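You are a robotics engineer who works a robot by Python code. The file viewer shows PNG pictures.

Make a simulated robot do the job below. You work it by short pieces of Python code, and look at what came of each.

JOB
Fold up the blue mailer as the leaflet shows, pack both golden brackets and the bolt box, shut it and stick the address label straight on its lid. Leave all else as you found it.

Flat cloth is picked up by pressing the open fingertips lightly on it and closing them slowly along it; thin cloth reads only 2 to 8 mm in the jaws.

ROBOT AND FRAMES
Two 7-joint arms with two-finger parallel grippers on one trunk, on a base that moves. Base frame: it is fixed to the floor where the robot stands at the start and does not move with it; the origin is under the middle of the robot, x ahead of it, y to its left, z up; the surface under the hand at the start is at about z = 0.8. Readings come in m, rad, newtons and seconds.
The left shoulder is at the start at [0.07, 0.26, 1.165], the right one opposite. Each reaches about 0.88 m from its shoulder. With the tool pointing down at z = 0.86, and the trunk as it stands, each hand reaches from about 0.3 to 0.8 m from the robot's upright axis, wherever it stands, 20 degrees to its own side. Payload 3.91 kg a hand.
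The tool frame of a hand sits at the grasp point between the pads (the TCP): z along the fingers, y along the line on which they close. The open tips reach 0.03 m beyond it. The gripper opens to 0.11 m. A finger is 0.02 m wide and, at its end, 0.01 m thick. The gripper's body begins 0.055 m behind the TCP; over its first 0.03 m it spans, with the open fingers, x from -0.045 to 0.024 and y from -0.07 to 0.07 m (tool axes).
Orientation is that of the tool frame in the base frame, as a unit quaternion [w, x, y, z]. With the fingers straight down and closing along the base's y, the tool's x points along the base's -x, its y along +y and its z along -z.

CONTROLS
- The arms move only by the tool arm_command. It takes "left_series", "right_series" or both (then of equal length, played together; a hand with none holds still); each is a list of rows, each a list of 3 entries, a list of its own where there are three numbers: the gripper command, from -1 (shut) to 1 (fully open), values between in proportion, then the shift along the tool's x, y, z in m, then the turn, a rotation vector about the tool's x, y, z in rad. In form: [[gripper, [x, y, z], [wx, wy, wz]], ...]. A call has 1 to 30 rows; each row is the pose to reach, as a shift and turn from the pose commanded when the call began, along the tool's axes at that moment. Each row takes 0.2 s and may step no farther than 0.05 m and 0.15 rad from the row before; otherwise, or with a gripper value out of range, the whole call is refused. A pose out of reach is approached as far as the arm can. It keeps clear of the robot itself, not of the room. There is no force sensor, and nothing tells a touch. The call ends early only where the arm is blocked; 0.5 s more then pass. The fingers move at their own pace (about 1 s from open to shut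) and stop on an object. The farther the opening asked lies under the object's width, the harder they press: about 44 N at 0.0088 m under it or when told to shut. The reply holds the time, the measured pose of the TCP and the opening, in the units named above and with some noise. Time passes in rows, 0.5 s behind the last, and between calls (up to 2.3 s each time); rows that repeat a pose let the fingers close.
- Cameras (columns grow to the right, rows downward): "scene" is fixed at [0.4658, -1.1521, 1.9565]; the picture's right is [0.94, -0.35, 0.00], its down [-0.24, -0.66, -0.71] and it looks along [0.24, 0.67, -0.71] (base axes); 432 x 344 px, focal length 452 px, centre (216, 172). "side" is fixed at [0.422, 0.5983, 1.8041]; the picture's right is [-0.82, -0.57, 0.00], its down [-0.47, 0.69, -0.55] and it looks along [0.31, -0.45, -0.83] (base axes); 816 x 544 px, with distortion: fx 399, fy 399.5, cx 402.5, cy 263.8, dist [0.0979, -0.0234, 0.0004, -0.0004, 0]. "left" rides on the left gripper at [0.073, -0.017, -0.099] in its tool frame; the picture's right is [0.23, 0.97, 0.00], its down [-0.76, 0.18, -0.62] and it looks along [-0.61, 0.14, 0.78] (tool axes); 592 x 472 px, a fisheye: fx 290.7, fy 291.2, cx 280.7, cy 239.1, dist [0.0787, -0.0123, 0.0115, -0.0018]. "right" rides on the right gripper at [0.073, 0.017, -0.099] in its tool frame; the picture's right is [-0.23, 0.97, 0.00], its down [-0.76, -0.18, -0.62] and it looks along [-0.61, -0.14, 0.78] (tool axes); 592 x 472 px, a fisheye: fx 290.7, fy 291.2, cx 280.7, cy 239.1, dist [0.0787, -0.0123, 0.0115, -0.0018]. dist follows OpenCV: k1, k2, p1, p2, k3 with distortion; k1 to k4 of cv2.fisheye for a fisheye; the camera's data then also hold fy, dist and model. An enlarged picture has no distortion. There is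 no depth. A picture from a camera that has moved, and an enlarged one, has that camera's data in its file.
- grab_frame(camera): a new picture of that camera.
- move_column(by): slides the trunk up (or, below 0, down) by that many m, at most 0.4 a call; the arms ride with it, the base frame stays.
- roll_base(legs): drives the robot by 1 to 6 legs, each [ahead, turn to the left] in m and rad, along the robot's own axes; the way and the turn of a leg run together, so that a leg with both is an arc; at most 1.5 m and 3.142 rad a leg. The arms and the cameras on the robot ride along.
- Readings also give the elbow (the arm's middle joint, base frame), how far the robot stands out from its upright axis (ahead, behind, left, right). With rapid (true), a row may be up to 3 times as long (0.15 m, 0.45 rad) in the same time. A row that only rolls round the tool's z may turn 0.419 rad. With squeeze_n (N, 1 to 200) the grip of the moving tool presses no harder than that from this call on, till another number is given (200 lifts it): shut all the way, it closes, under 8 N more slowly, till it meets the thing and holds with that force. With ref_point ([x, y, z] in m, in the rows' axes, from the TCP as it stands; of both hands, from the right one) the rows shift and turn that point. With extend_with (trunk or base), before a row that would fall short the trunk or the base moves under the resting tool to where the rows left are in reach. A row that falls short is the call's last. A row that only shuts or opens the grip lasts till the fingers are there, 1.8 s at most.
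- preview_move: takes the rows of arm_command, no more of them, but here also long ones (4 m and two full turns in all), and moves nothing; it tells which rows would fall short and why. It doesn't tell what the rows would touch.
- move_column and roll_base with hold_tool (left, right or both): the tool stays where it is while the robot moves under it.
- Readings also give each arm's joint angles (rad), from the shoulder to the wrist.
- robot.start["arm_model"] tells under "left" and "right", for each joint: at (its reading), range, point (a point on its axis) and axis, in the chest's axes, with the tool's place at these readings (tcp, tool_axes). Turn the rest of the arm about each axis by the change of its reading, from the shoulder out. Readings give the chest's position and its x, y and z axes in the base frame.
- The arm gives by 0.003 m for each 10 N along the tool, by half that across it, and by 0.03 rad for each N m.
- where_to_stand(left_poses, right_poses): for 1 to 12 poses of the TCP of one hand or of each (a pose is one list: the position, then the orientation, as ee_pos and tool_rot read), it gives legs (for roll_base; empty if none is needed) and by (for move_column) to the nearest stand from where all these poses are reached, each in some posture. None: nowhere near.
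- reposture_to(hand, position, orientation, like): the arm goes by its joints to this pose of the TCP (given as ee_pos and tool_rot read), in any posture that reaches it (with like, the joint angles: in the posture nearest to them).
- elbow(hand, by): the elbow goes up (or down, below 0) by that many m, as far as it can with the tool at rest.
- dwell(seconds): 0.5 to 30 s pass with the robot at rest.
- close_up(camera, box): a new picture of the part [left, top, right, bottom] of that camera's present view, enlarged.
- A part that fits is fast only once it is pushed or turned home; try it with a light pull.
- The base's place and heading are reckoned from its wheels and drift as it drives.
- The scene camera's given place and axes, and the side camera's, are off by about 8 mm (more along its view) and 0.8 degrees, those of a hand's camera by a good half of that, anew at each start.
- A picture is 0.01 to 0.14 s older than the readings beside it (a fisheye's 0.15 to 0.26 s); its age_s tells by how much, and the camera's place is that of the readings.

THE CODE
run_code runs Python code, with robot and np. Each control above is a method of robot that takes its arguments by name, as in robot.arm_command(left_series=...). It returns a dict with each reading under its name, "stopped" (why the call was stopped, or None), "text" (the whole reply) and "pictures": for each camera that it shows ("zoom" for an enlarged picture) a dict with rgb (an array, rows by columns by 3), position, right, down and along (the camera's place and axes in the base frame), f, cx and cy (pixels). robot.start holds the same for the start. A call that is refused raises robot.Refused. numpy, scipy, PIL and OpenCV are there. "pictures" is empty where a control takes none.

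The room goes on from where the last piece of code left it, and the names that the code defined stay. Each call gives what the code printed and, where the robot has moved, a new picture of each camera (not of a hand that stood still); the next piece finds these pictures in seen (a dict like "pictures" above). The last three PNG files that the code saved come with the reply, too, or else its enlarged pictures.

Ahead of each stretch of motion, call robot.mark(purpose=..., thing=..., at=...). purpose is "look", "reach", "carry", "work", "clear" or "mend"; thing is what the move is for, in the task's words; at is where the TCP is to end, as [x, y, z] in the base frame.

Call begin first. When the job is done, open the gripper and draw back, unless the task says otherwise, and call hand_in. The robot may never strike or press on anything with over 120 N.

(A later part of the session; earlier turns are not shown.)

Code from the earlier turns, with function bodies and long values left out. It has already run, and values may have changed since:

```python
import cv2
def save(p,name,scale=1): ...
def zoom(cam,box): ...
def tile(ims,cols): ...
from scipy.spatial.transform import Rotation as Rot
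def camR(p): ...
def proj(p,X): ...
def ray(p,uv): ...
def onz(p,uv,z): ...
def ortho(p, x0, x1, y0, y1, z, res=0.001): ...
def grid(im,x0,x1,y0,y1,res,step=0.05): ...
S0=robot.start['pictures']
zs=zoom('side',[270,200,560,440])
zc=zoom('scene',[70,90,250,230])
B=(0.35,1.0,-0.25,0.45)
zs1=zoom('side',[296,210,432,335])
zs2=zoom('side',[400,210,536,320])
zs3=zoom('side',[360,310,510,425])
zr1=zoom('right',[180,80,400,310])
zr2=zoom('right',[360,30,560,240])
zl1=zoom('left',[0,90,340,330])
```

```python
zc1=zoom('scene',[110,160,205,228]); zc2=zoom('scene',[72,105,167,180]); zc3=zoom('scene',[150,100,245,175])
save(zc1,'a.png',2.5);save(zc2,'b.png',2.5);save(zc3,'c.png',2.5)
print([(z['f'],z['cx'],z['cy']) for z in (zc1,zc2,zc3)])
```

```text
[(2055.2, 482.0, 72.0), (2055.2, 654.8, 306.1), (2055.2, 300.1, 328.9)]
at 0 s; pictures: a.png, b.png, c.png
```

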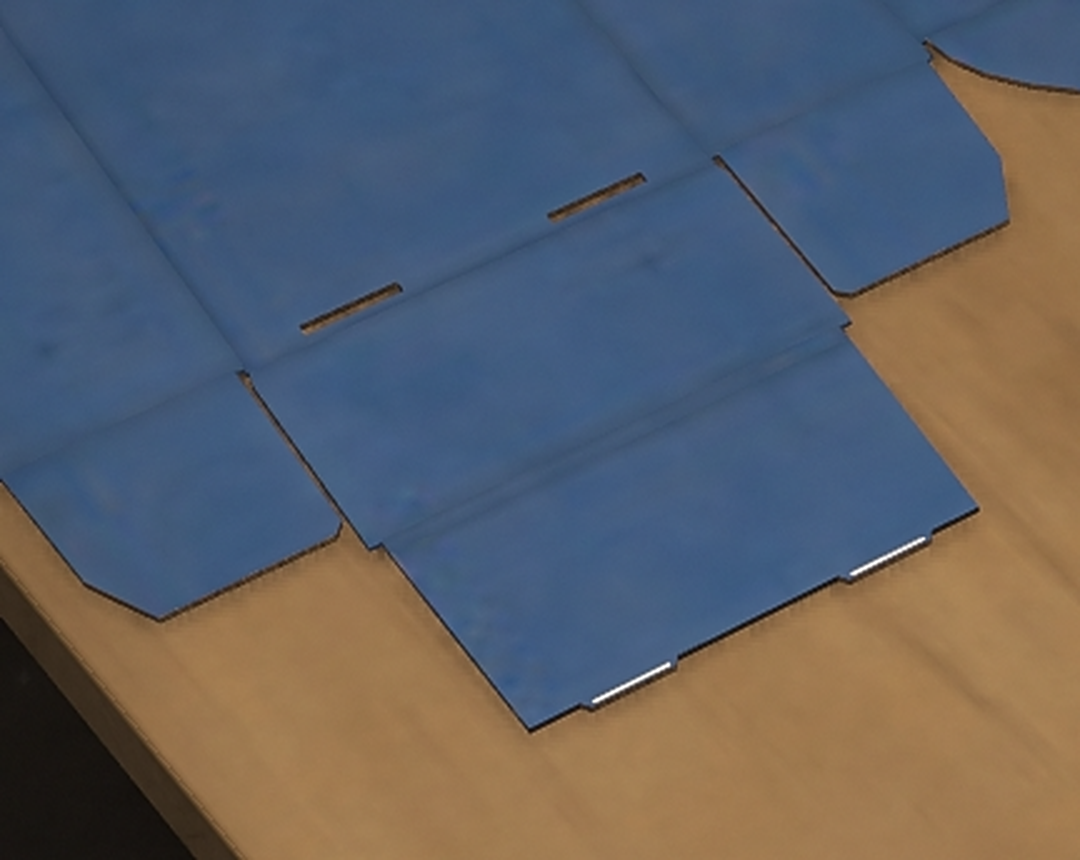

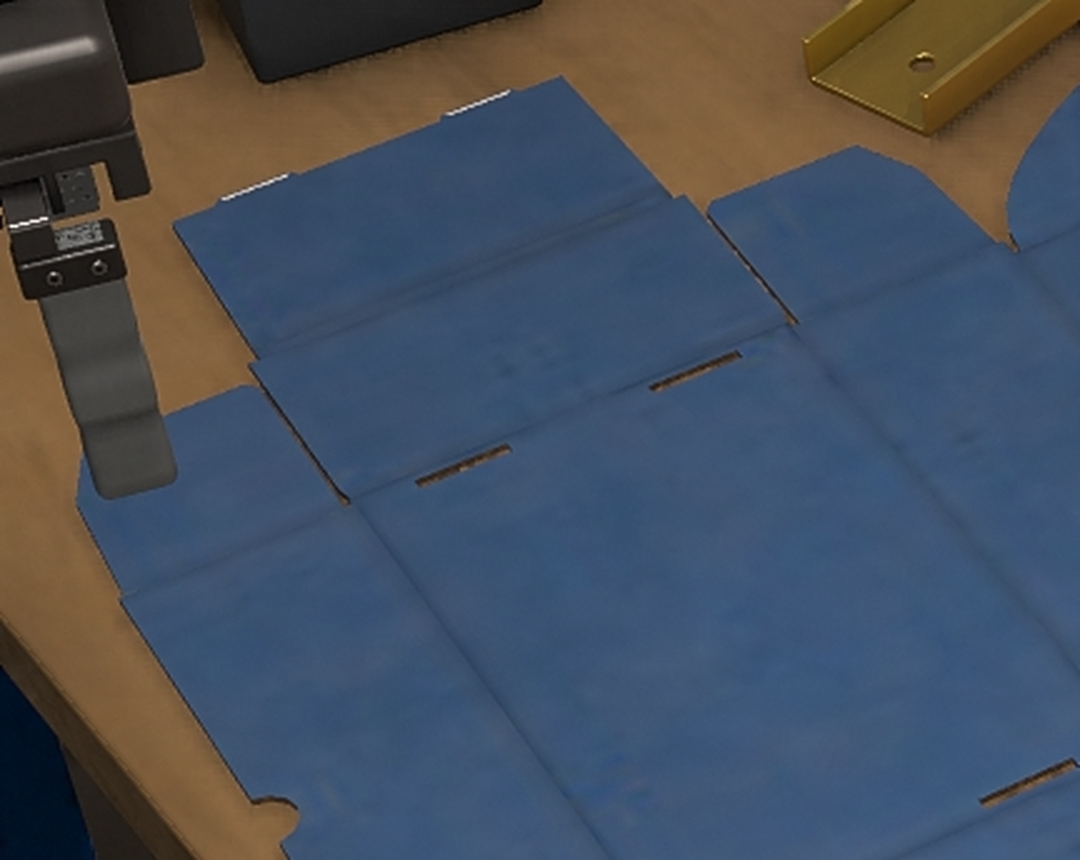

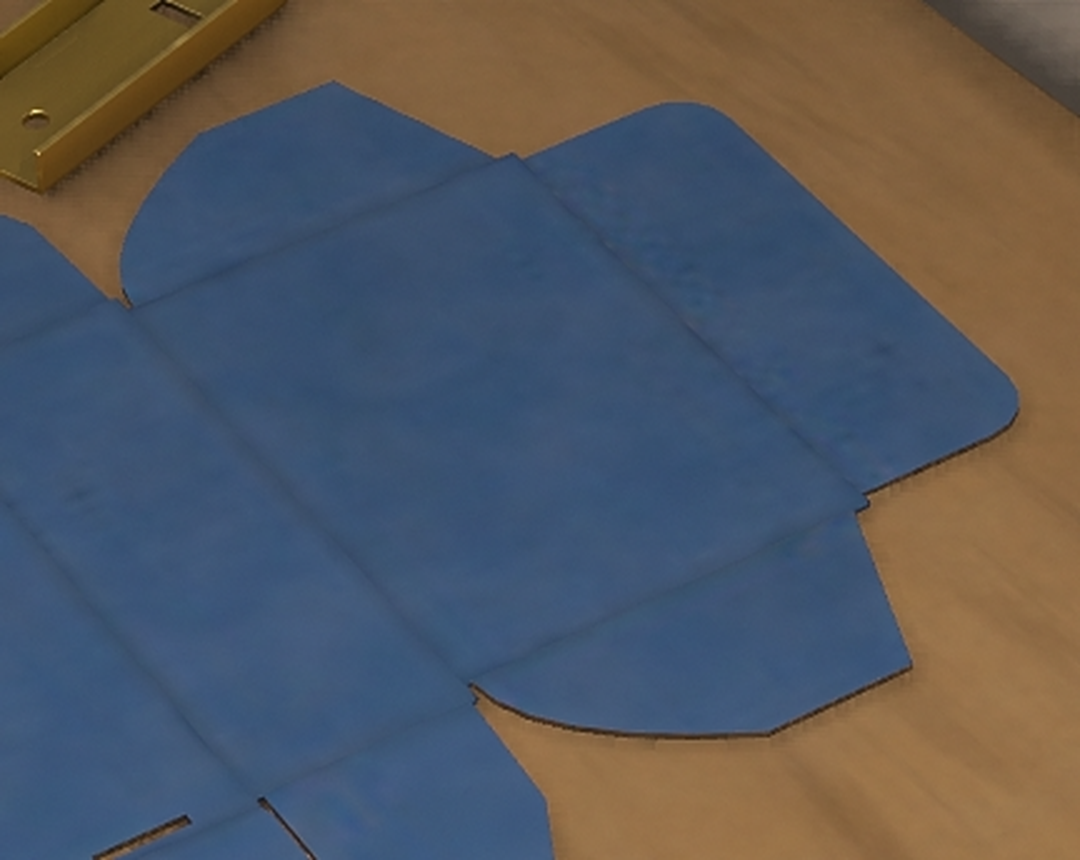

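```python
from scipy.optimize import least_squares
OBS=[]
def add(cam,p,s,d):
    for k,uv in d.items(): OBS.append((cam,p,k,np.array(uv,float)/s))
add('side',zs2,1.5,dict(RIb=(518,79),RIf=(853,183),ROb=(436,220),ROf=(814,342),REb1=(289,190),REb2=(241,224),REf1=(961,409),REf2=(974,466),RFW=(956,575),RSb=(454,411),RSf=(657,480)))
add('side',zs1,1.5,dict(RLa=(720,96),RLb=(823,128),RLc=(594,184),LLc=(366,568),LLa=(351,735),LLb=(470,781)))
add('side',zs3,1.5,dict(LIb=(209,575),LIf=(619,748),LOb=(291,345),LOf=(723,519),LEb1=(145,258),LEb2=(143,190),LEf1=(905,564),LEf2=(958,515),LFW=(1015,387),LSb=(484,171),LSf=(701,255)))
add('scene',zc1,2.5,dict(RIf=(530,728),RIb=(978,507),ROf=(370,546),ROb=(850,321),REf1=(160,618),REf2=(86,581),REb1=(1009,220),REb2=(1001,159),RSf=(351,308),RSb=(597,196)))
add('scene',zc2,2.5,dict(LIf=(174,223),LIb=(562,75),LOf=(250,364),LOb=(686,195),LEb1=(856,145),LEb2=(918,168),LEf2=(77,499),LFW=(121,598),LSf=(463,465),LSb=(695,370)))
add('scene',zc3,2.5,dict(LLa=(334,80),LLb=(200,132),LLc=(513,153),RLc=(869,503),RLa=(912,663),RLb=(770,732)))
add('right',zr1,1.8,dict(RIf=(103,682),RIb=(298,922),ROf=(280,584),ROb=(473,873),REf1=(207,428),REf2=(251,364),RFW=(380,280),RSf=(543,578),RSb=(628,743),REb1=(549,954),REb2=(608,955)))
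add('right',zr2,1.8,dict(LIf=(755,428),LIb=(682,767),LOf=(503,520),LOb=(481,848),LEf1=(487,352),LEf2=(413,351),LFW=(262,410),LSf=(279,702),LEb1=(456,946)))
add('left',zl1,1.8,dict(LFW=(187,238),LEf2=(322,256),LEf1=(398,291),LOf=(481,438),LIf=(664,455),LIb=(716,682),LSf=(334,507),LSb=(411,637),RLa=(176,865)))
def Q(q): return Rot.from_quat([q[1],q[2],q[3],q[0]]).as_matrix()
st=robot.start
Rr=Q(st['right_tool_rot']);pr=np.array(st['right_ee_pos'])
KN=[('scene',zc2,pr+Rr@[0,-0.064,0.03],np.array([140,492])/2.5),('side',zs2,pr+Rr@[0,0.064,0.03],np.array([1098,450])/1.5)]
CAMS=['scene','side','left','right']
def corr(p,c):
    # c: 3 shift, 3 rot, both in camera axes
    R=camR(p); q=dict(p); q['position']=np.array(p['position'])+R.T@c[:3]
    R2=Rot.from_rotvec(c[3:6]).as_matrix().T@R
    q['right'],q['down'],q['along']=R2; return q
names=sorted({o[2] for o in OBS})
X0=np.array([np.mean([onz(o[1],o[3],0.8) for o in OBS if o[2]==n],0) for n in names])
def res(v):
    C=v[:24].reshape(4,6);X=v[24:].reshape(-1,3);r=[]
    for cam,p,k,uv in OBS:
        r+=list((proj(corr(p,C[CAMS.index(cam)]),X[names.index(k)])-uv)/0.8)
    for cam,p,P,uv in KN:
        r+=list((proj(corr(p,C[CAMS.index(cam)]),P)-uv)/3)
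    for i in range(4):
        s=1 if i<2 else 0.55
        r+=list(C[i,:3]/(np.array([0.005,0.005,0.01])*s))+list(C[i,3:]/(0.008*s))
    zs_=[X[names.index(k),2] for k in('LSf','LSb','RSf','RSb')]
    r+=list((zs_-np.mean(zs_))/0.0003)
    return np.array(r)
sol=least_squares(res,np.r_[np.zeros(24),X0.ravel()])
C=sol.x[:24].reshape(4,6);X=sol.x[24:].reshape(-1,3)
np.set_printoptions(precision=4,suppress=True,linewidth=160)
print(C);print(np.sqrt(np.mean(sol.fun**2)),sol.fun[-32:])
PT=dict(zip(names,X))
c0=np.mean([PT[k] for k in('LSf','LSb','RSf','RSb')],0)
ey=PT['LIf']+PT['LIb']-PT['RIf']-PT['RIb'];yaw=np.arctan2(-ey[0],ey[1]);print(c0,np.degrees(yaw))
Rb=Rot.from_euler('z',yaw).as_matrix()
for n in names: print(n,PT[n],(Rb.T@(PT[n]-c0))*1000)
J=sol.jac;cov=np.linalg.inv(J.T@J);print(np.sqrt(np.diag(cov))[24:30])
```

```text
[[-0.0015 -0.0022 -0.0062 -0.0066  0.0102  0.0172]
 [ 0.0022  0.0011 -0.0108  0.0055 -0.0066  0.0011]
 [-0.0028 -0.0023 -0.0067  0.004   0.0033 -0.0033]
 [-0.0025  0.0008 -0.004   0.0019  0.0003  0.0054]]
0.45797023477378135 [-0.3509  0.3908  0.8024 -0.682  -0.3053 -0.4367 -0.6212 -0.8274  1.2765  2.1517  0.4334  0.2263 -1.0775  0.6851 -0.8229  0.1409 -1.0145 -0.8359 -1.2149
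  0.9019  0.7501 -0.756  -0.8989  0.2778 -0.7348  0.4394  0.0712  1.234  -0.1509  0.1455 -0.1623  0.1677]
[0.6267 0.0912 0.8028] 12.044821436354933
LEb1 [0.7286 0.3179 0.8024] [146.9066 200.4721  -0.4157]
LEb2 [0.7457 0.2969 0.8027] [159.2934 176.2958  -0.0985]
LEf1 [0.4413 0.2568 0.8024] [-146.7449  200.6512   -0.4302]
LEf2 [0.4345 0.2302 0.8021] [-158.9929  176.0728   -0.6867]
LFW [0.4402 0.1777 0.8013] [-164.3935  123.4474   -1.4702]
LIb [0.639  0.3981 0.8021] [ 76.0488 297.5743  -0.6953]
LIf [0.4907 0.3659 0.8018] [-75.7286 297.066   -1.0142]
LLa [0.8728 0.3373 0.8032] [291.9965 189.3285   0.4156]
LLb [0.8173 0.325  0.8037] [235.2142 188.8887   0.9541]
LLc [0.9206 0.2722 0.8028] [325.1991 115.6108   0.0414]
LOb [0.6645 0.3141 0.8016] [ 83.4058 210.1124  -1.1363]
LOf [0.502  0.2793 0.8018] [-82.7346 209.9638  -0.9374]
LSb [0.6441 0.2173 0.8028] [ 43.3231 119.6902   0.0436]
LSf [0.5592 0.1993 0.8027] [-43.5297 119.7675  -0.0453]
REb1 [ 0.8123 -0.0741  0.8027] [ 146.9449 -200.4043   -0.1078]
REb2 [ 0.8192 -0.0471  0.8026] [ 159.4018 -175.4233   -0.175 ]
REf1 [ 0.5249 -0.1356  0.8022] [-146.9681 -200.6132   -0.5927]
REf2 [ 0.5078 -0.1135  0.8019] [-159.0029 -175.3606   -0.874 ]
RFW [ 0.4915 -0.064   0.8011] [-164.6574 -123.5747   -1.6845]
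RIb [ 0.763  -0.1836  0.8026] [  75.8933 -297.2353   -0.1927]
RIf [ 0.6148 -0.2152  0.8023] [ -75.5731 -297.2106   -0.5036]
RLa [ 0.9516 -0.0321  0.8035] [ 291.9945 -188.4574    0.6954]
RLb [ 0.8972 -0.0447  0.8031] [ 236.1744 -189.3352    0.3407]
RLc [0.9692 0.0468 0.8028] [ 325.6719 -114.8808   -0.0023]
ROb [ 0.7519 -0.0967  0.8021] [  83.1604 -209.9066   -0.6514]
ROf [ 0.5894 -0.1316  0.8021] [ -82.947  -210.0928   -0.6396]
RSb [ 0.6942 -0.0167  0.8028] [  43.4382 -119.6149    0.0503]
RSf [ 0.6095 -0.035   0.8027] [ -43.2316 -119.8428   -0.0487]
[0.002  0.0019 0.0024 0.002  0.0019 0.0024]
at 0 s; pictures: none, as the robot has not moved
```

```python
CAL={c:C[i].copy() for i,c in enumerate(CAMS)}
def Z(cam,box): return corr(zoom(cam,box),CAL[cam])
def G(cam): 
    r=robot.grab_frame(camera=cam); return corr(r['pictures'][cam],CAL[cam])
BOX=dict(c=c0.copy(),yaw=yaw)
def RB(): return Rot.from_euler('z',BOX['yaw']).as_matrix()
def W(u,v=None,z=None):
    p=np.array(u,float) if v is None else np.array([u,v,z],float)
    return BOX['c']+(p/1000)@RB().T
def Bx(P): return (np.asarray(P)-BOX['c'])@RB()*1000
def orthoB(ps,u0,u1,v0,v1,z=0,res=0.5,step=50):
    us=np.arange(u1,u0,-res);vs=np.arange(v1,v0,-res)
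    U,V=np.meshgrid(us,vs,indexing='ij');P=W(np.stack([U,V,np.full_like(U,z)],-1))
    out=np.zeros(U.shape+(3,),np.uint8)
    for p in (ps if isinstance(ps,list) else [ps]):
        uv=(proj(p,P)-0.5).astype(np.float32);h,w=p['rgb'].shape[:2]
        m=(uv[...,0]>1)&(uv[...,0]<w-2)&(uv[...,1]>1)&(uv[...,1]<h-2)
        out[m]=cv2.remap(p['rgb'],uv[...,0],uv[...,1],cv2.INTER_CUBIC)[m]
    for u in np.arange(np.ceil(u0/step)*step,u1,step):
        r=int(round((u1-u)/res));cv2.putText(out,'%d'%u,(2,r+4),0,0.4,(255,255,255),1)
        for v in np.arange(np.ceil(v0/step)*step,v1,step):
            cv2.drawMarker(out,(int(round((v1-v)/res)),r),(255,0,0),cv2.MARKER_CROSS,5,1)
    for v in np.arange(np.ceil(v0/step)*step,v1,step):
        cv2.putText(out,'%d'%v,(int(round((v1-v)/res))-12,12),0,0.4,(255,255,255),1)
    return out
o=orthoB([corr(z,CAL['side']) for z in (zs,zs1,zs2,zs3)],-220,420,-320,320,0,0.5)
save(o,'a.png')
save(orthoB(corr(S0['side'],CAL['side']),-300,600,-500,900,-3,1.0,100),'b.png')
f1=Z('right',[120,190,220,300]);f2=Z('right',[370,150,470,260]);f3=Z('side',[515,190,625,280]);f4=Z('scene',[50,80,110,155])
save(tile([f1['rgb'],f2['rgb'],f3['rgb'],f4['rgb']],2),'c.png')
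```

```text
at 0 s; pictures: a.png, b.png, c.png
```

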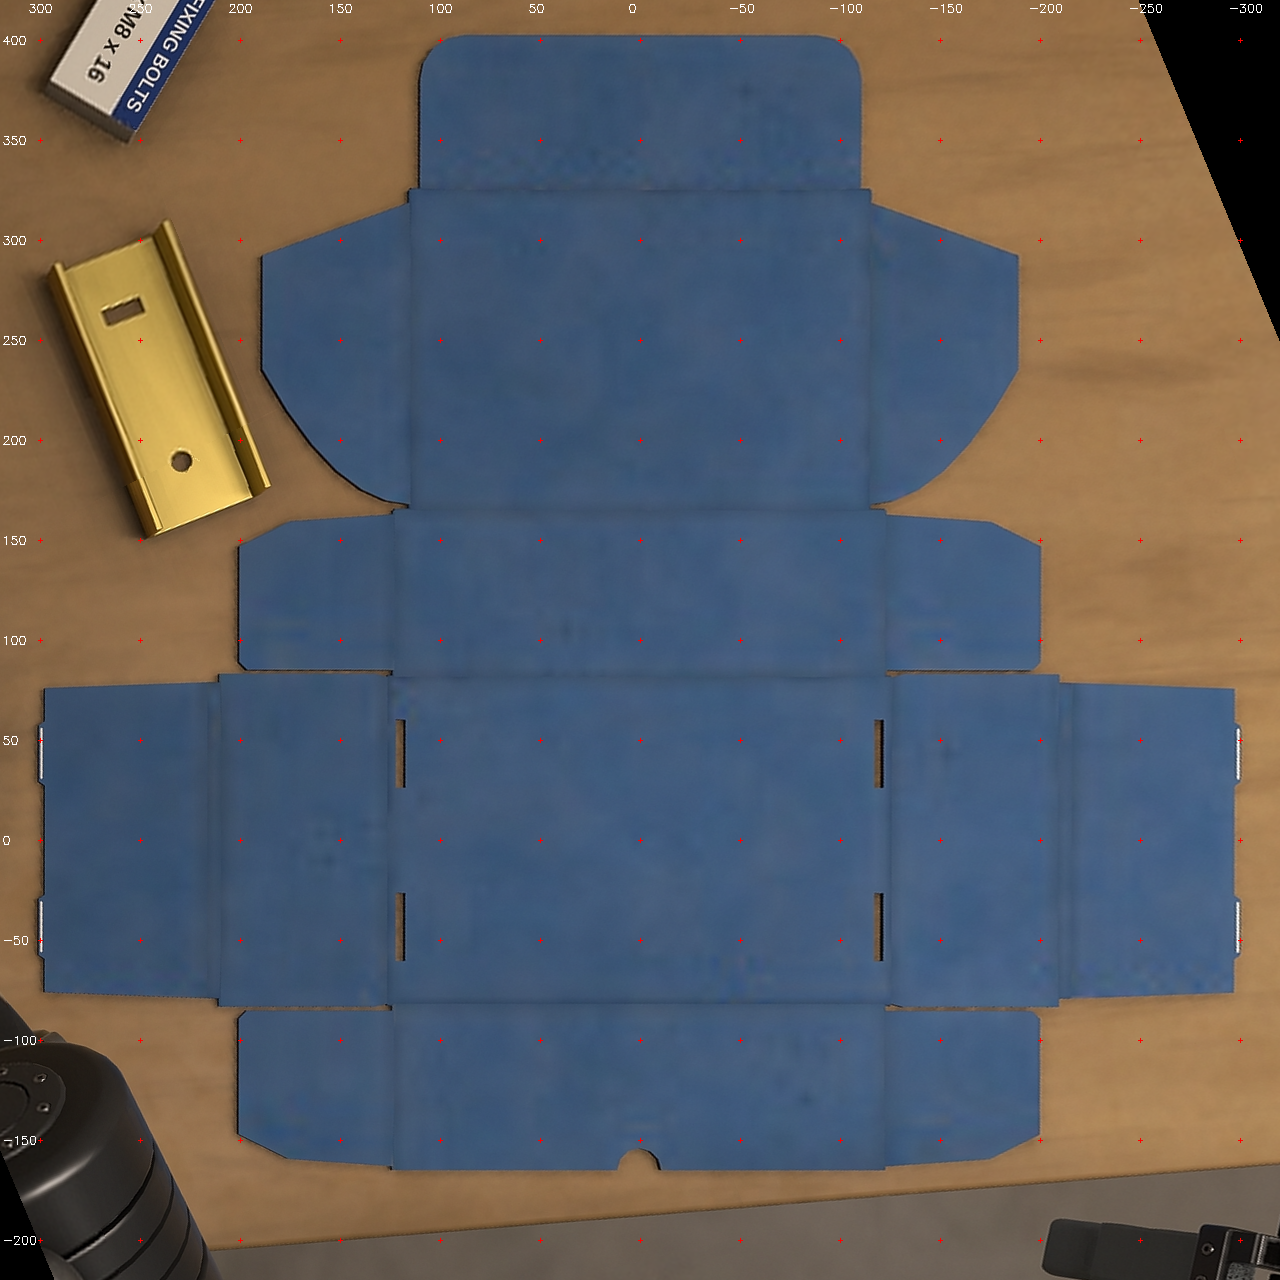

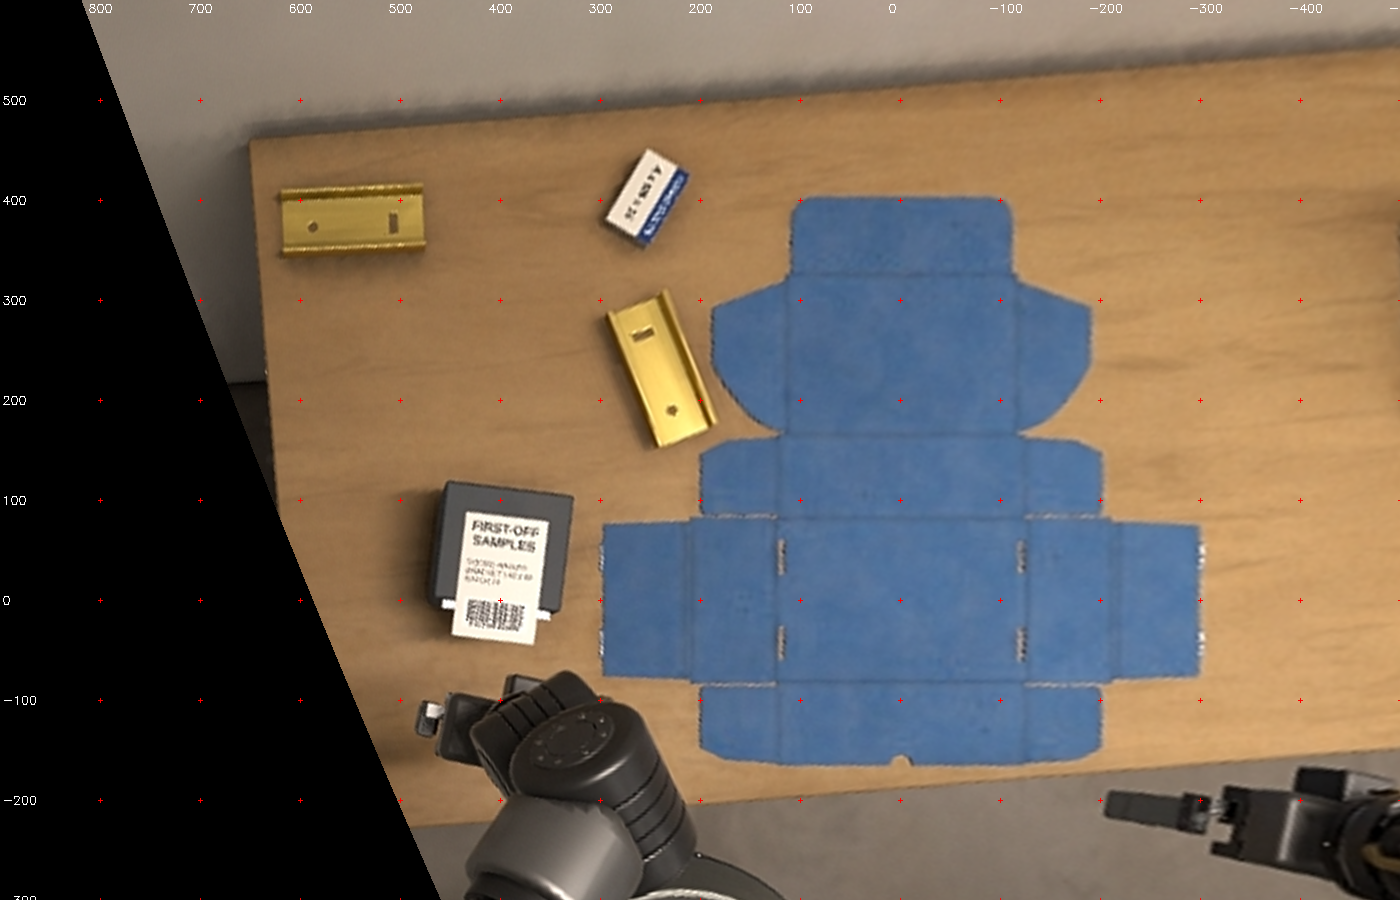

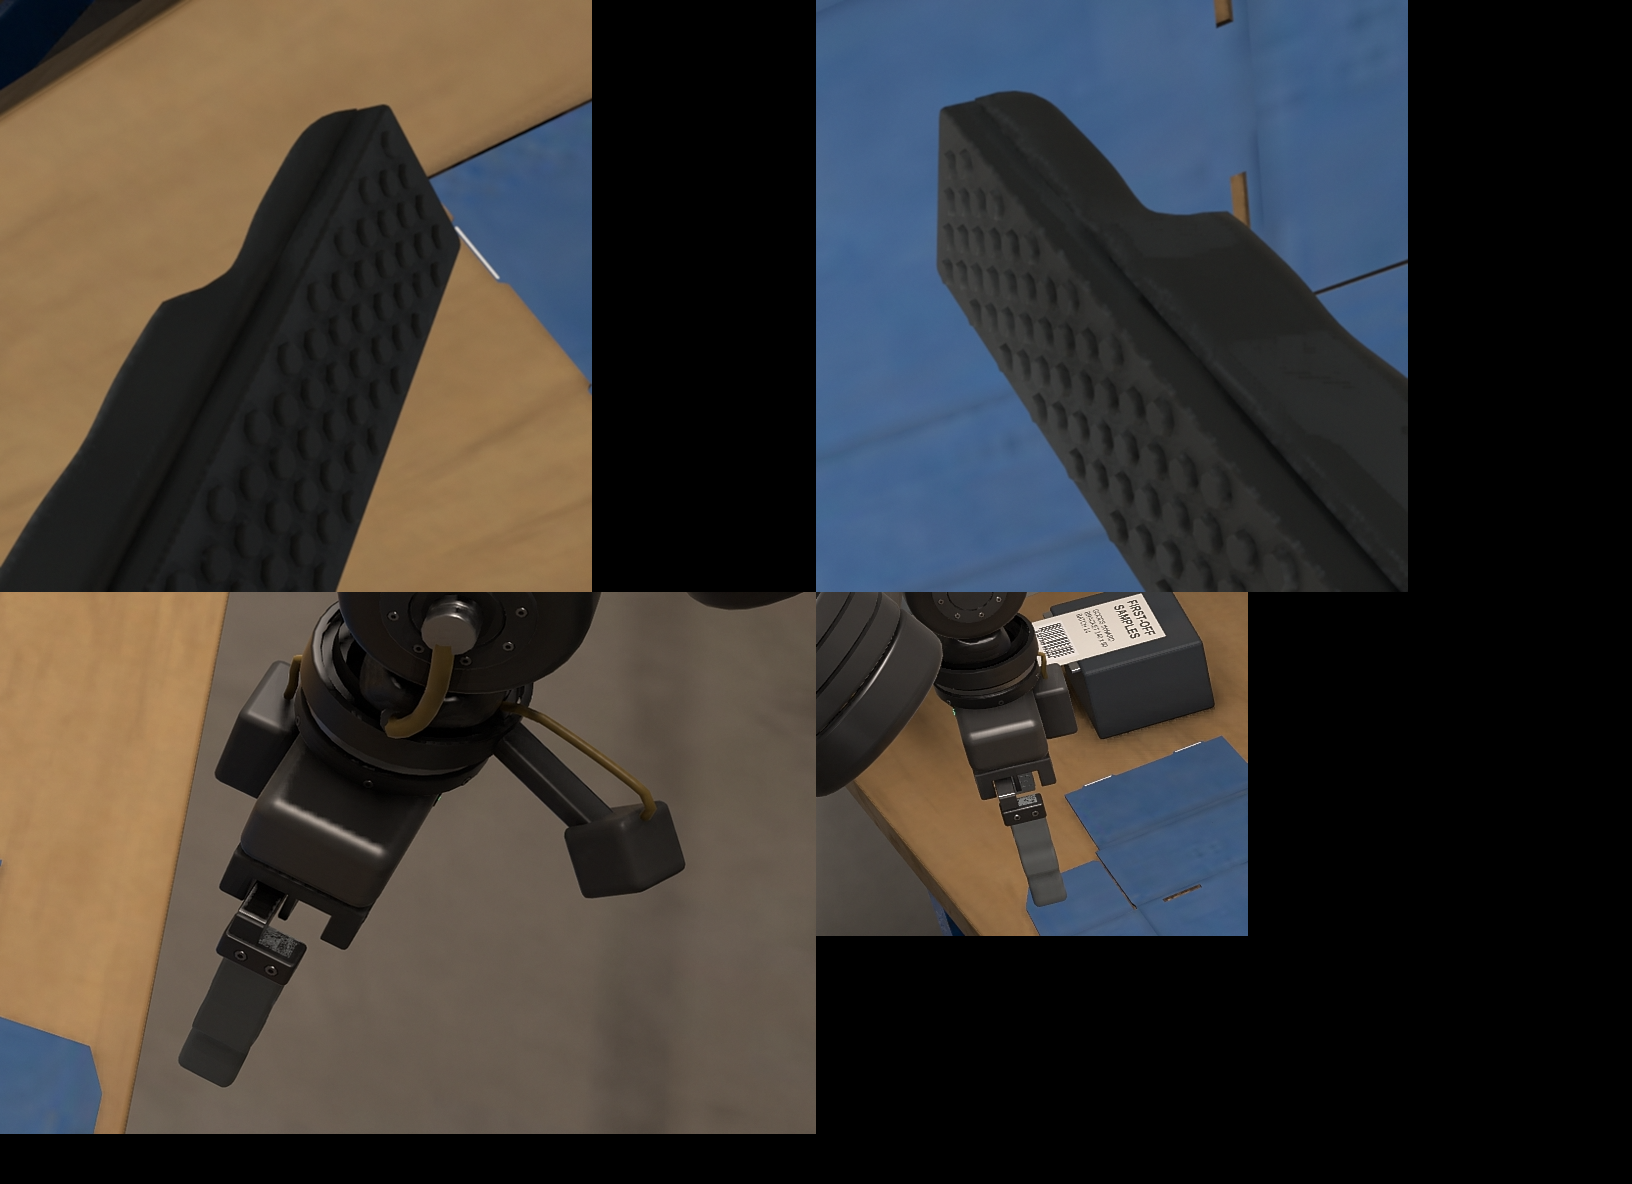

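```python
AM=robot.start['arm_model']
def fk(side,q,full=False):
    m=AM[side];R=np.eye(3);t=np.zeros(3);pts=[];axs=[]
    for i in range(7):
        a=np.array(m['axis'][i]);a=a/np.linalg.norm(a);p=np.array(m['point'][i])
        pts.append(R@p+t);axs.append(R@a)
        Ri=Rot.from_rotvec(a*(q[i]-m['at'][i])).as_matrix()
        t=R@(p-Ri@p)+t;R=R@Ri
    P=R@np.array(m['tcp'])+t;T=R@np.array(m['tool_axes']).T
    return (P,T,np.array(pts),np.array(axs)) if full else (P,T)
def ik(side,P,T,q0,chest,head=0,iters=80,center=0.02):
    Rc=Rot.from_euler('z',head).as_matrix();P=Rc.T@(np.array(P)-chest);T=Rc.T@T
    rg=np.array(AM[side]['range']);q=np.array(q0,float);mid=rg.mean(1);hw=(rg[:,1]-rg[:,0])/2
    for it in range(iters):
        p,t,pts,axs=fk(side,q,True)
        e=np.r_[P-p,0.3*Rot.from_matrix(T@t.T).as_rotvec()]
        J=np.vstack([np.cross(axs,p-pts).T,0.3*axs.T])
        Ji=J.T@np.linalg.inv(J@J.T+1e-4*np.eye(6))
        g=-((q-mid)/hw)**5
        dq=Ji@e+(np.eye(7)-Ji@J)@g*(center*10 if it<iters-15 else 0)
        n=np.abs(dq).max()
        if n>0.3:dq*=0.3/n
        q=np.clip(q+dq,rg[:,0]+0.02,rg[:,1]-0.02)
    p,t=fk(side,q);err=np.linalg.norm(P-p)+0.3*np.linalg.norm(Rot.from_matrix(T@t.T).as_rotvec())
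    return q,err,np.min(np.minimum(q-rg[:,0],rg[:,1]-q))
D=np.radians
def rx(a):return Rot.from_euler('x',D(a)).as_matrix()
def ry(a):return Rot.from_euler('y',D(a)).as_matrix()
def rz(a):return Rot.from_euler('z',D(a)).as_matrix()
T0=np.diag([-1.,1,-1])
def ORI(yawd=0,pu=0,pv=0):
    # in box frame; yaw about vertical, then fingers point toward +u by pu deg, toward +v by pv deg
    return RB()@rx(pv)@ry(-pu)@rz(yawd)@T0
def quat(T):
    q=Rot.from_matrix(T).as_quat();return [q[3],q[0],q[1],q[2]]
ch=np.array([0,0,1.165])
for side,pt,oris in [('right',(-110,-35,30),[(90,4,0),(-90,4,0),(90,35,0),(-90,35,0)]),('right',(-50,-35,80),[(90,35,0),(-90,35,0),(90,50,0)]),('left',(30,30,30),[(0,0,0),(0,0,-30),(-90,0,-30),(-45,0,-30)]),('left',(-110,35,30),[(90,4,0),(-90,4,0),(-90,35,0)])]:
    for o_ in oris:
        q,e,m=ik(side,W(pt),ORI(*o_),st[side+'_joint angles'],ch)
        print(side,pt,o_,q.round(2),round(e,4),round(m,2))
print(robot.preview_move(right_series=[[1,[0,0,0.05],[0,0,0]]]))
import inspect
print([a for a in dir(robot) if not a.startswith('_')])
```

```text
right (-110, -35, 30) (90, 4, 0) [ 2.36 -0.38 -2.55  1.42  0.85  0.9  -2.98] 0.6305 0.02
right (-110, -35, 30) (-90, 4, 0) [ 1.65 -0.14 -1.98  1.34 -1.16  0.1  -1.85] 0.0 0.26
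right (-110, -35, 30) (90, 35, 0) [ 2.36 -0.38 -2.55  1.72  0.1   0.14 -2.98] 0.6454 0.02
right (-110, -35, 30) (-90, 35, 0) [ 1.56 -0.07 -1.94  1.72 -1.21 -0.67 -1.57] 0.0 0.26
right (-50, -35, 80) (90, 35, 0) [ 2.5  -0.38 -2.55  1.55  0.39  0.48 -2.98] 0.6955 0.02
right (-50, -35, 80) (-90, 35, 0) [ 1.64 -0.06 -1.87  1.55 -1.16 -0.53 -1.77] 0.0 0.31
right (-50, -35, 80) (90, 50, 0) [ 2.42 -0.38 -2.55  1.71  0.01 -0.08 -2.98] 0.6567 0.02
left (30, 30, 30) (0, 0, 0) [-1.13  2.55  0.93  1.39 -0.94  0.28  2.98] 0.4003 0.02
left (30, 30, 30) (0, 0, -30) [-1.13  2.55  0.77  1.46 -0.3   0.34  2.98] 0.3039 0.02
left (30, 30, 30) (-90, 0, -30) [-1.13  2.55  0.68  1.46 -0.2   0.36  1.52] 0.3005 0.02
left (30, 30, 30) (-45, 0, -30) [-1.13  2.55  0.69  1.46 -0.2   0.36  2.3 ] 0.3006 0.02
left (-110, 35, 30) (90, 4, 0) [-1.13  2.55  1.27  1.9  -1.45 -0.06  2.98] 0.7644 0.02
left (-110, 35, 30) (-90, 4, 0) [-1.13  2.55  0.97  1.91 -0.96 -0.04  1.85] 0.3242 0.02
left (-110, 35, 30) (-90, 35, 0) [-1.13  2.55  0.89  2.33 -1.45 -0.78  2.84] 0.5259 0.02
{'stopped': None, 'text': 'every row is in reach', 'every row is in reach': '', 'pictures': {}}
['Refused', 'start']
at 0 s; pictures: scene, side
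```

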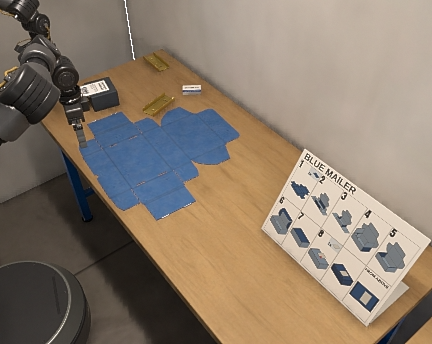

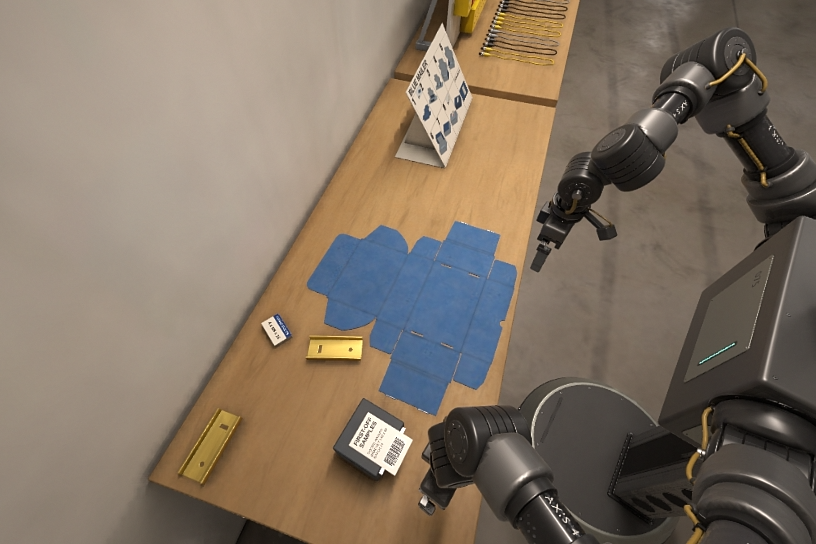

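```python
ps=corr(S0['side'],CAL['side'])
for x in (0.08,0.1,0.12,0.14,0.16):
    d=ray(ps,[(803,217),(775,385),(733,266),(660,423)]);o=ps['position']
    print(x,(o+d*((x-o[0])/d[:,0])[:,None])[:,1:].round(3).tolist())
def tcp_for(pt,T,off):  # tool point off(mm) placed at box point pt
    return W(pt)-T@(np.array(off)/1000)
qL=np.array([1.7,0.2,1.9,1.5,1.1,0.1,0.0]);qR=np.array([1.7,0.2,-1.9,1.5,-1.1,0.1,0.0])
def test(stand,dz,items):
    ch=W(stand[0],stand[1],0);ch[2]=1.165+dz
    for side,pt,o_ in items:
        T=ORI(*o_) if len(np.shape(o_))==1 else o_
        best=None
        for q7 in (-2,0,2):
            q0=(qL if side=='left' else qR).copy();q0[6]=q7
            q,e,m=ik(side,W(pt),T,q0,ch,BOX['yaw']+D(stand[2]))
            if best is None or e-0.001*m<best[1]-0.001*best[2]:best=(q,e,m)
        print(side,pt,o_ if len(np.shape(o_))==1 else '',best[0].round(2),round(best[1],4),round(best[2],2))
items=[('left',(50,-40,30),(180,0,0)),('left',(0,185,30),(-90,0,-25)),('right',(-135,-40,30),(-90,-0,0)),('right',(-60,-40,85),(-90,25,0)),('right',(264,-160,30),(180,0,3)),('right',(264,-175,50),(180,0,50)),
('right',(82,-190,180),RB()@ry(-90)@rx(90)@rz(180)@T0),('right',(-8,-190,156),RB()@ry(-120)@rx(90)@rz(180)@T0),('right',(0,-270,30),(180,0,3)),('left',(0,270,30),(180,0,-3))]
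for stand,dz in [((-430,40,0),0),((-430,40,0),0.08)]:
    print(stand,dz);test(stand,dz,items)
```

```text
0.08 [[-0.298, 1.157], [0.123, 1.183], [-0.321, 0.951], [0.101, 0.849]]
0.1 [[-0.244, 1.196], [0.151, 1.221], [-0.266, 1.002], [0.131, 0.906]]
0.12 [[-0.191, 1.235], [0.18, 1.258], [-0.211, 1.054], [0.161, 0.964]]
0.14 [[-0.137, 1.274], [0.208, 1.296], [-0.156, 1.105], [0.191, 1.021]]
0.16 [[-0.083, 1.313], [0.237, 1.333], [-0.101, 1.156], [0.22, 1.078]]
(-430, 40, 0) 0
left (50, -40, 30) (180, 0, 0) [ 2.14 -0.38  2.55  2.06  0.68 -0.    0.96] 0.6386 0.02
left (0, 185, 30) (-90, 0, -25) [ 1.91 -0.38  2.55  2.09  1.11 -0.14  1.64] 0.0475 0.02
right (-135, -40, 30) (-90, 0, 0) [ 1.7  -0.01 -2.04  2.38 -1.15 -0.24 -0.83] 0.0 0.13
right (-60, -40, 85) (-90, 25, 0) [ 1.96 -0.21 -2.15  2.46 -1.23 -0.46 -0.54] 0.0 0.05
right (264, -160, 30) (180, 0, 3) [ 1.57  0.02 -2.28  0.53 -1.13  0.64 -0.91] 0.0 0.29
right (264, -175, 50) (180, 0, 50) [ 1.44  0.37 -1.95  0.59 -0.72  1.08 -0.93] 0.0 0.56
right (82, -190, 180)  [ 1.09  1.06 -1.42  1.7  -0.13  0.94 -2.02] 0.0 0.82
right (-8, -190, 156)  [ 1.04  1.22 -1.57  1.96 -0.    0.83 -2.62] 0.0 0.38
right (0, -270, 30) (180, 0, 3) [ 1.64  0.85 -1.95  2.1  -1.22 -0.1  -0.36] 0.0 0.25
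left (0, 270, 30) (180, 0, -3) [ 1.99 -0.38  2.55  2.14  0.73 -0.07  0.13] 0.0755 0.02
(-430, 40, 0) 0.08
left (50, -40, 30) (180, 0, 0) [ 1.94 -0.38  2.55  2.02  0.51 -0.08  1.01] 0.6826 0.02
left (0, 185, 30) (-90, 0, -25) [ 1.7  -0.38  2.55  1.93  1.07 -0.25  1.69] 0.0372 0.02
right (-135, -40, 30) (-90, 0, 0) [ 1.45  0.02 -2.11  2.21 -1.2  -0.41 -0.99] 0.0 0.27
right (-60, -40, 85) (-90, 25, 0) [ 1.69 -0.22 -2.27  2.31 -1.31 -0.65 -0.58] 0.0 0.16
right (264, -160, 30) (180, 0, 3) [ 1.42 -0.05 -2.55  0.41 -0.83  0.8  -0.71] 0.0018 0.02
right (264, -175, 50) (180, 0, 50) [ 1.27  0.26 -2.17  0.34 -0.19  1.24 -0.58] 0.0 0.31
right (82, -190, 180)  [ 1.06  0.98 -1.63  1.54  0.06  1.01 -2.08] 0.0 0.93
right (-8, -190, 156)  [ 1.04  1.11 -1.81  1.79  0.17  0.9  -2.71] 0.0 0.29
right (0, -270, 30) (180, 0, 3) [ 1.38  0.84 -1.86  1.95 -1.17 -0.25 -0.5 ] 0.0 0.3
left (0, 270, 30) (180, 0, -3) [ 1.77 -0.38  2.55  2.01  0.69 -0.18  0.2 ] 0.0716 0.02
at 0 s; pictures: none, as the robot has not moved
```

```python
qL=np.array([1.7,0.2,-1.9,1.5,-1.1,0.1,0.0])
items2=[('left',(50,-40,30),(180,0,0)),('left',(50,-40,30),(0,0,0)),('left',(0,185,30),(-90,0,-25)),('left',(0,185,30),(90,0,-25)),('left',(0,270,30),(180,0,-3)),('left',(0,270,30),(0,0,-3)),('left',(50,-40,120),(180,0,0)),('left',(-100,200,150),(180,0,0))]
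test((-430,40,0),0.0,items2)
test((-430,40,0),0.04,items2+items[2:])
```

```text
left (50, -40, 30) (180, 0, 0) [ 1.64 -0.25 -1.96  1.33 -1.19  0.16  0.03] 0.0 0.15
left (50, -40, 30) (0, 0, 0) [ 1.8  -0.32 -2.22  1.4  -0.89  0.33 -2.94] 0.0 0.06
left (0, 185, 30) (-90, 0, -25) [ 1.39  0.71 -1.67  2.09 -1.02 -0.13  1.31] 0.0 0.42
left (0, 185, 30) (90, 0, -25) [ 1.4   0.71 -1.68  2.1  -1.01 -0.12 -1.83] 0.0 0.42
left (0, 270, 30) (180, 0, -3) [ 1.65  0.63 -1.97  2.12 -1.18 -0.12 -0.12] 0.0 0.28
left (0, 270, 30) (0, 0, -3) [ 1.6   0.65 -1.89  2.12 -1.24 -0.13  2.98] 0.0088 0.02
left (50, -40, 120) (180, 0, 0) [ 1.88 -0.24 -1.95  1.43 -1.15  0.36  0.12] 0.0 0.16
left (-100, 200, 150) (180, 0, 0) [ 2.06  0.34 -1.95  2.49 -1.08  0.09  0.57] 0.033 0.02
left (50, -40, 30) (180, 0, 0) [ 1.53 -0.26 -1.95  1.25 -1.21  0.08 -0.04] 0.0 0.14
left (50, -40, 30) (0, 0, 0) [ 1.7  -0.34 -2.26  1.34 -0.88  0.28 -2.98] 0.0 0.02
left (0, 185, 30) (-90, 0, -25) [ 1.27  0.7  -1.64  2.02 -1.01 -0.18  1.2 ] 0.0 0.46
left (0, 185, 30) (90, 0, -25) [ 1.29  0.7  -1.67  2.02 -0.99 -0.18 -1.93] 0.0 0.48
left (0, 270, 30) (180, 0, -3) [ 1.53  0.63 -1.95  2.05 -1.17 -0.2  -0.19] 0.0 0.29
left (0, 270, 30) (0, 0, -3) [ 1.49  0.64 -1.88  2.05 -1.23 -0.21  2.94] 0.0 0.06
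left (50, -40, 120) (180, 0, 0) [ 1.77 -0.25 -1.96  1.4  -1.17  0.27  0.09] 0.0 0.15
left (-100, 200, 150) (180, 0, 0) [ 1.94  0.31 -2.01  2.49 -1.1  -0.04  0.55] 0.0188 0.02
right (-135, -40, 30) (-90, 0, 0) [ 1.57 -0.   -2.08  2.31 -1.18 -0.33 -0.9 ] 0.0 0.21
right (-60, -40, 85) (-90, 25, 0) [ 1.82 -0.23 -2.22  2.4  -1.27 -0.56 -0.55] 0.0 0.12
right (264, -160, 30) (180, 0, 3) [ 1.5  -0.02 -2.39  0.47 -1.01  0.7  -0.84] 0.0 0.18
right (264, -175, 50) (180, 0, 50) [ 1.37  0.32 -2.04  0.5  -0.55  1.14 -0.83] 0.0 0.46
right (82, -190, 180)  [ 1.06  1.03 -1.49  1.63 -0.07  0.97 -2.07] 0.0 0.89
right (-8, -190, 156)  [ 1.03  1.17 -1.68  1.88  0.07  0.86 -2.68] 0.0 0.32
right (0, -270, 30) (180, 0, 3) [ 1.51  0.85 -1.91  2.03 -1.19 -0.18 -0.42] 0.0 0.27
left (0, 270, 30) (180, 0, -3) [ 1.53  0.63 -1.95  2.05 -1.17 -0.2  -0.19] 0.0 0.29
at 0 s; pictures: none, as the robot has not moved
```

```python
pl=corr(S0['left'],CAL['left']);pr_=corr(S0['right'],CAL['right']);pc=corr(S0['scene'],CAL['scene'])
print('left cam floor',Bx(onz(pl,[(428,5),(428,24)],0)))
print('side floor',Bx(onz(ps,[(248,520),(240,543)],0)))
print('table corners',Bx(onz(pl,[(449,30)],0.8)),Bx(onz(ps,[(148,482)],0.8)),Bx(onz(pc,[(163,49)],0.8)))
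print('legs',Bx(onz(pr_,[(428,12),(132,182)],0.03)),Bx(onz(pc,[(87,220)],0.03)))
a=Z('left',[330,0,592,300]);b=Z('side',[120,430,330,544]);c=Z('scene',[0,0,200,230])
save(a,'a.png');save(b,'b.png');save(c,'c.png',2)
def tri(obs):
    A=np.zeros((3,3));b=np.zeros(3)
    for p,uv in obs:
        d=ray(p,uv)[0];M=np.eye(3)-np.outer(d,d);A+=M;b+=M@np.array(p['position'])
    X=np.linalg.solve(A,b)
    return X,[float(np.round(np.linalg.norm(np.cross(X-p['position'],ray(p,uv)[0]))*1000,1)) for p,uv in obs]
d=ray(pc,[(124,0),(132,58)]);print(d@RB(),Bx(pc['position']))
d=ray(pl,[(418,226),(430,247)]);print(d@RB(),Bx(pl['position']))
```

```text
left cam floor [[-379.4916  932.6631 -802.7855]
 [-312.3018  943.3411 -802.7855]]
side floor [[ 467.2704  706.117  -802.7855]
 [ 452.7518  771.9733 -802.7855]]
table corners [-236.0585  592.5288   -2.7855] [456.7673 655.1359  -2.7855] [463.6079 647.137   -2.7855]
legs [[-153.6797  513.4838 -772.7855]
 [ -38.4087 -924.0345 -772.7855]] [-162.7018  504.2914 -772.7855]
[[ 0.3341  0.8511 -0.4048]
 [ 0.3132  0.803  -0.5071]] [ -419.6578 -1183.9808  1159.6438]
[[ 0.5113  0.4597 -0.7261]
 [ 0.5529  0.4954 -0.67  ]] [-208.1809  422.2457  307.7986]
at 0 s; pictures: a.png, b.png, c.png
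```

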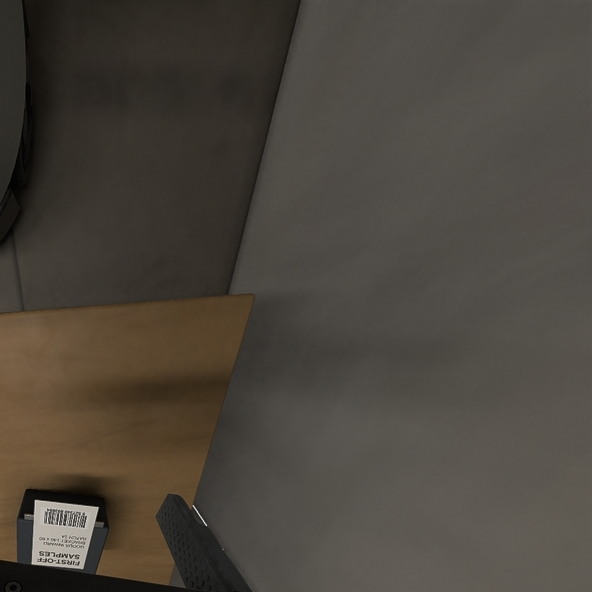

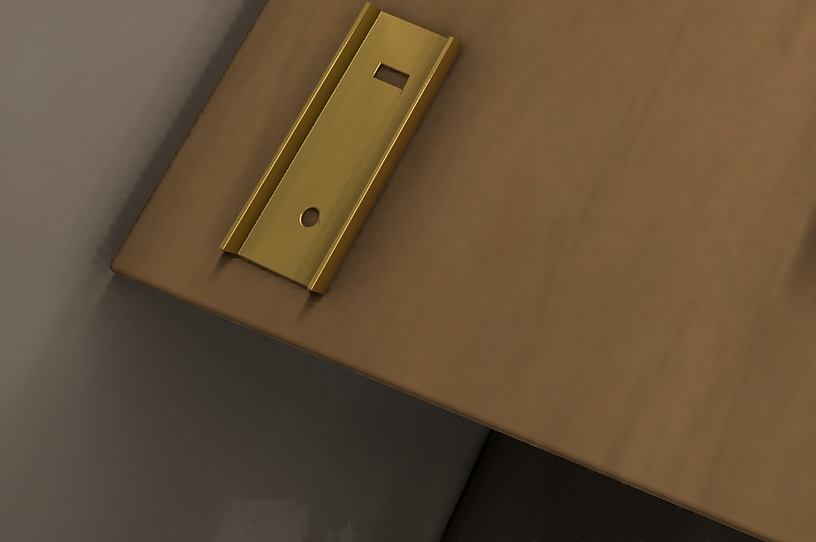

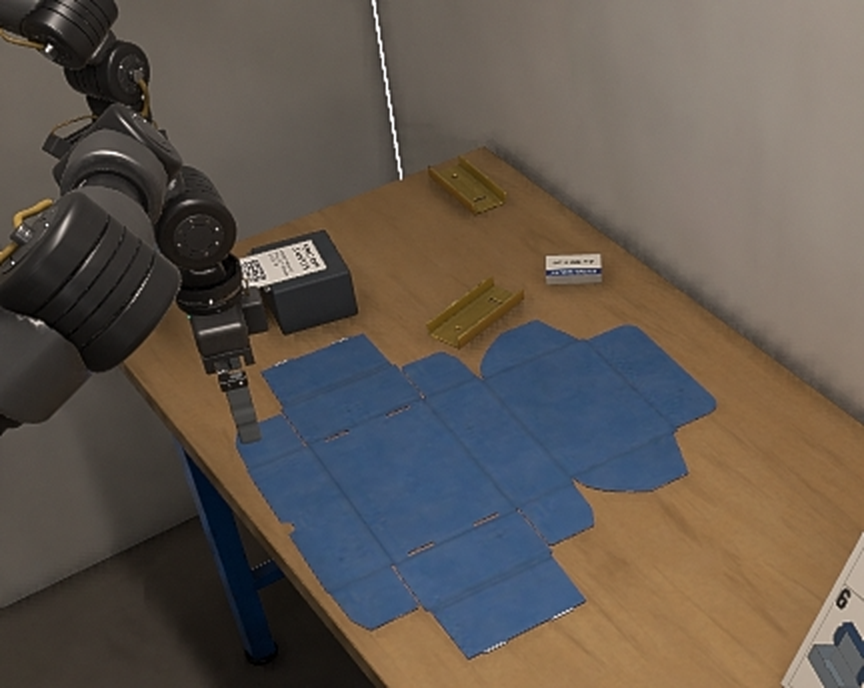

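```python
from scipy.spatial.transform import Slerp
CMD={};LAST={};LOG=[]
def upd(r):
    LAST.update({k:v for k,v in r.items() if k!='pictures'}); LOG.append(dict(LAST))
def meas(s): return np.array(LAST[s+'_ee_pos']),Q(LAST[s+'_tool_rot'])
def sync(s,g=None):
    P,T=meas(s); CMD[s]=[P,T,(CMD[s][2] if g is None else g)]
upd(robot.start); sync('left',110);sync('right',110)
def rep():
    for s in('left','right'):
        P,T=meas(s);c=CMD[s]
        print(s,'tcp',Bx(P).round(1),'err',((P-c[0])@RB()*1000).round(1),'rot',np.degrees(RB().T@Rot.from_matrix(T@c[1].T).as_rotvec()).round(1),'w',round(LAST[s+'_gripper_width']*1000,1),'q',np.round(LAST[s+'_joint angles'],2))
    print('t',LAST['time_s'],'base',LAST['robot x, y, heading'],'chest',LAST['chest position'],'stopped',LAST['stopped'])
robot.mark(purpose='reach',thing='blue mailer',at=list(W(45,30,30)))
r=robot.roll_base(legs=[[0.208,0.211]]);upd(r);print(r['text']);sync('left');sync('right')
ch=np.array(LAST['chest position']);hd=LAST['robot x, y, heading'][2]
P=W(30,90,190);T=ORI(180)
q,e,m=ik('left',P,T,qL,ch,hd);print(q,e,m)
r=robot.reposture_to(hand='left',position=list(P),orientation=quat(T),like=list(q));upd(r);print(r['text'])
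CMD['left']=[P,T,110];rep()
```

```text
time_s: 2.0
left_ee_pos: [0.5144, 0.5763, 1.0087]
left_tool_rot: [-0.001, -0.103, 0.995, 0.0]
left_gripper_width: 0.1099
left_joint angles: [-0.457, 2.199, 0.297, 2.039, -1.094, 0.386, 2.372]
left_elbow: [0.2859, 0.6092, 1.3574]
right_ee_pos: [0.6606, 0.0958, 1.0935]
right_tool_rot: [-0.001, -0.103, 0.995, 0.0]
right_gripper_width: 0.11
right_joint angles: [2.215, 0.065, -1.801, 1.747, -1.267, 0.6, -3.012]
right_elbow: [0.6305, -0.1499, 1.3847]
trunk travel left (down, up): [-0.675, 0.265]
robot x, y, heading: [0.2073, 0.0181, 0.201]
stands out: [0.505, 0.284, 0.646, 0.326]
chest position: [0.2096, 0.0224, 1.1655]
chest axes: [[0.9786, 0.2058, -0.0012], [-0.2058, 0.9786, -0.0009], [0.001, 0.0011, 1.0]]
[ 2.0743  0.1772 -1.9404  1.9674 -1.1277  0.3541  0.2153] 2.1361235100797516e-16 0.33835161246591205
Traceback (most recent call last):
  File "code13", line 20, in <module>
    r=robot.reposture_to(hand='left',position=list(P),orientation=quat(T),like=list(q));upd(r);print(r['text'])
Refused: it found no way there; nothing moved
at 2 s; pictures: scene, right, left, side
```

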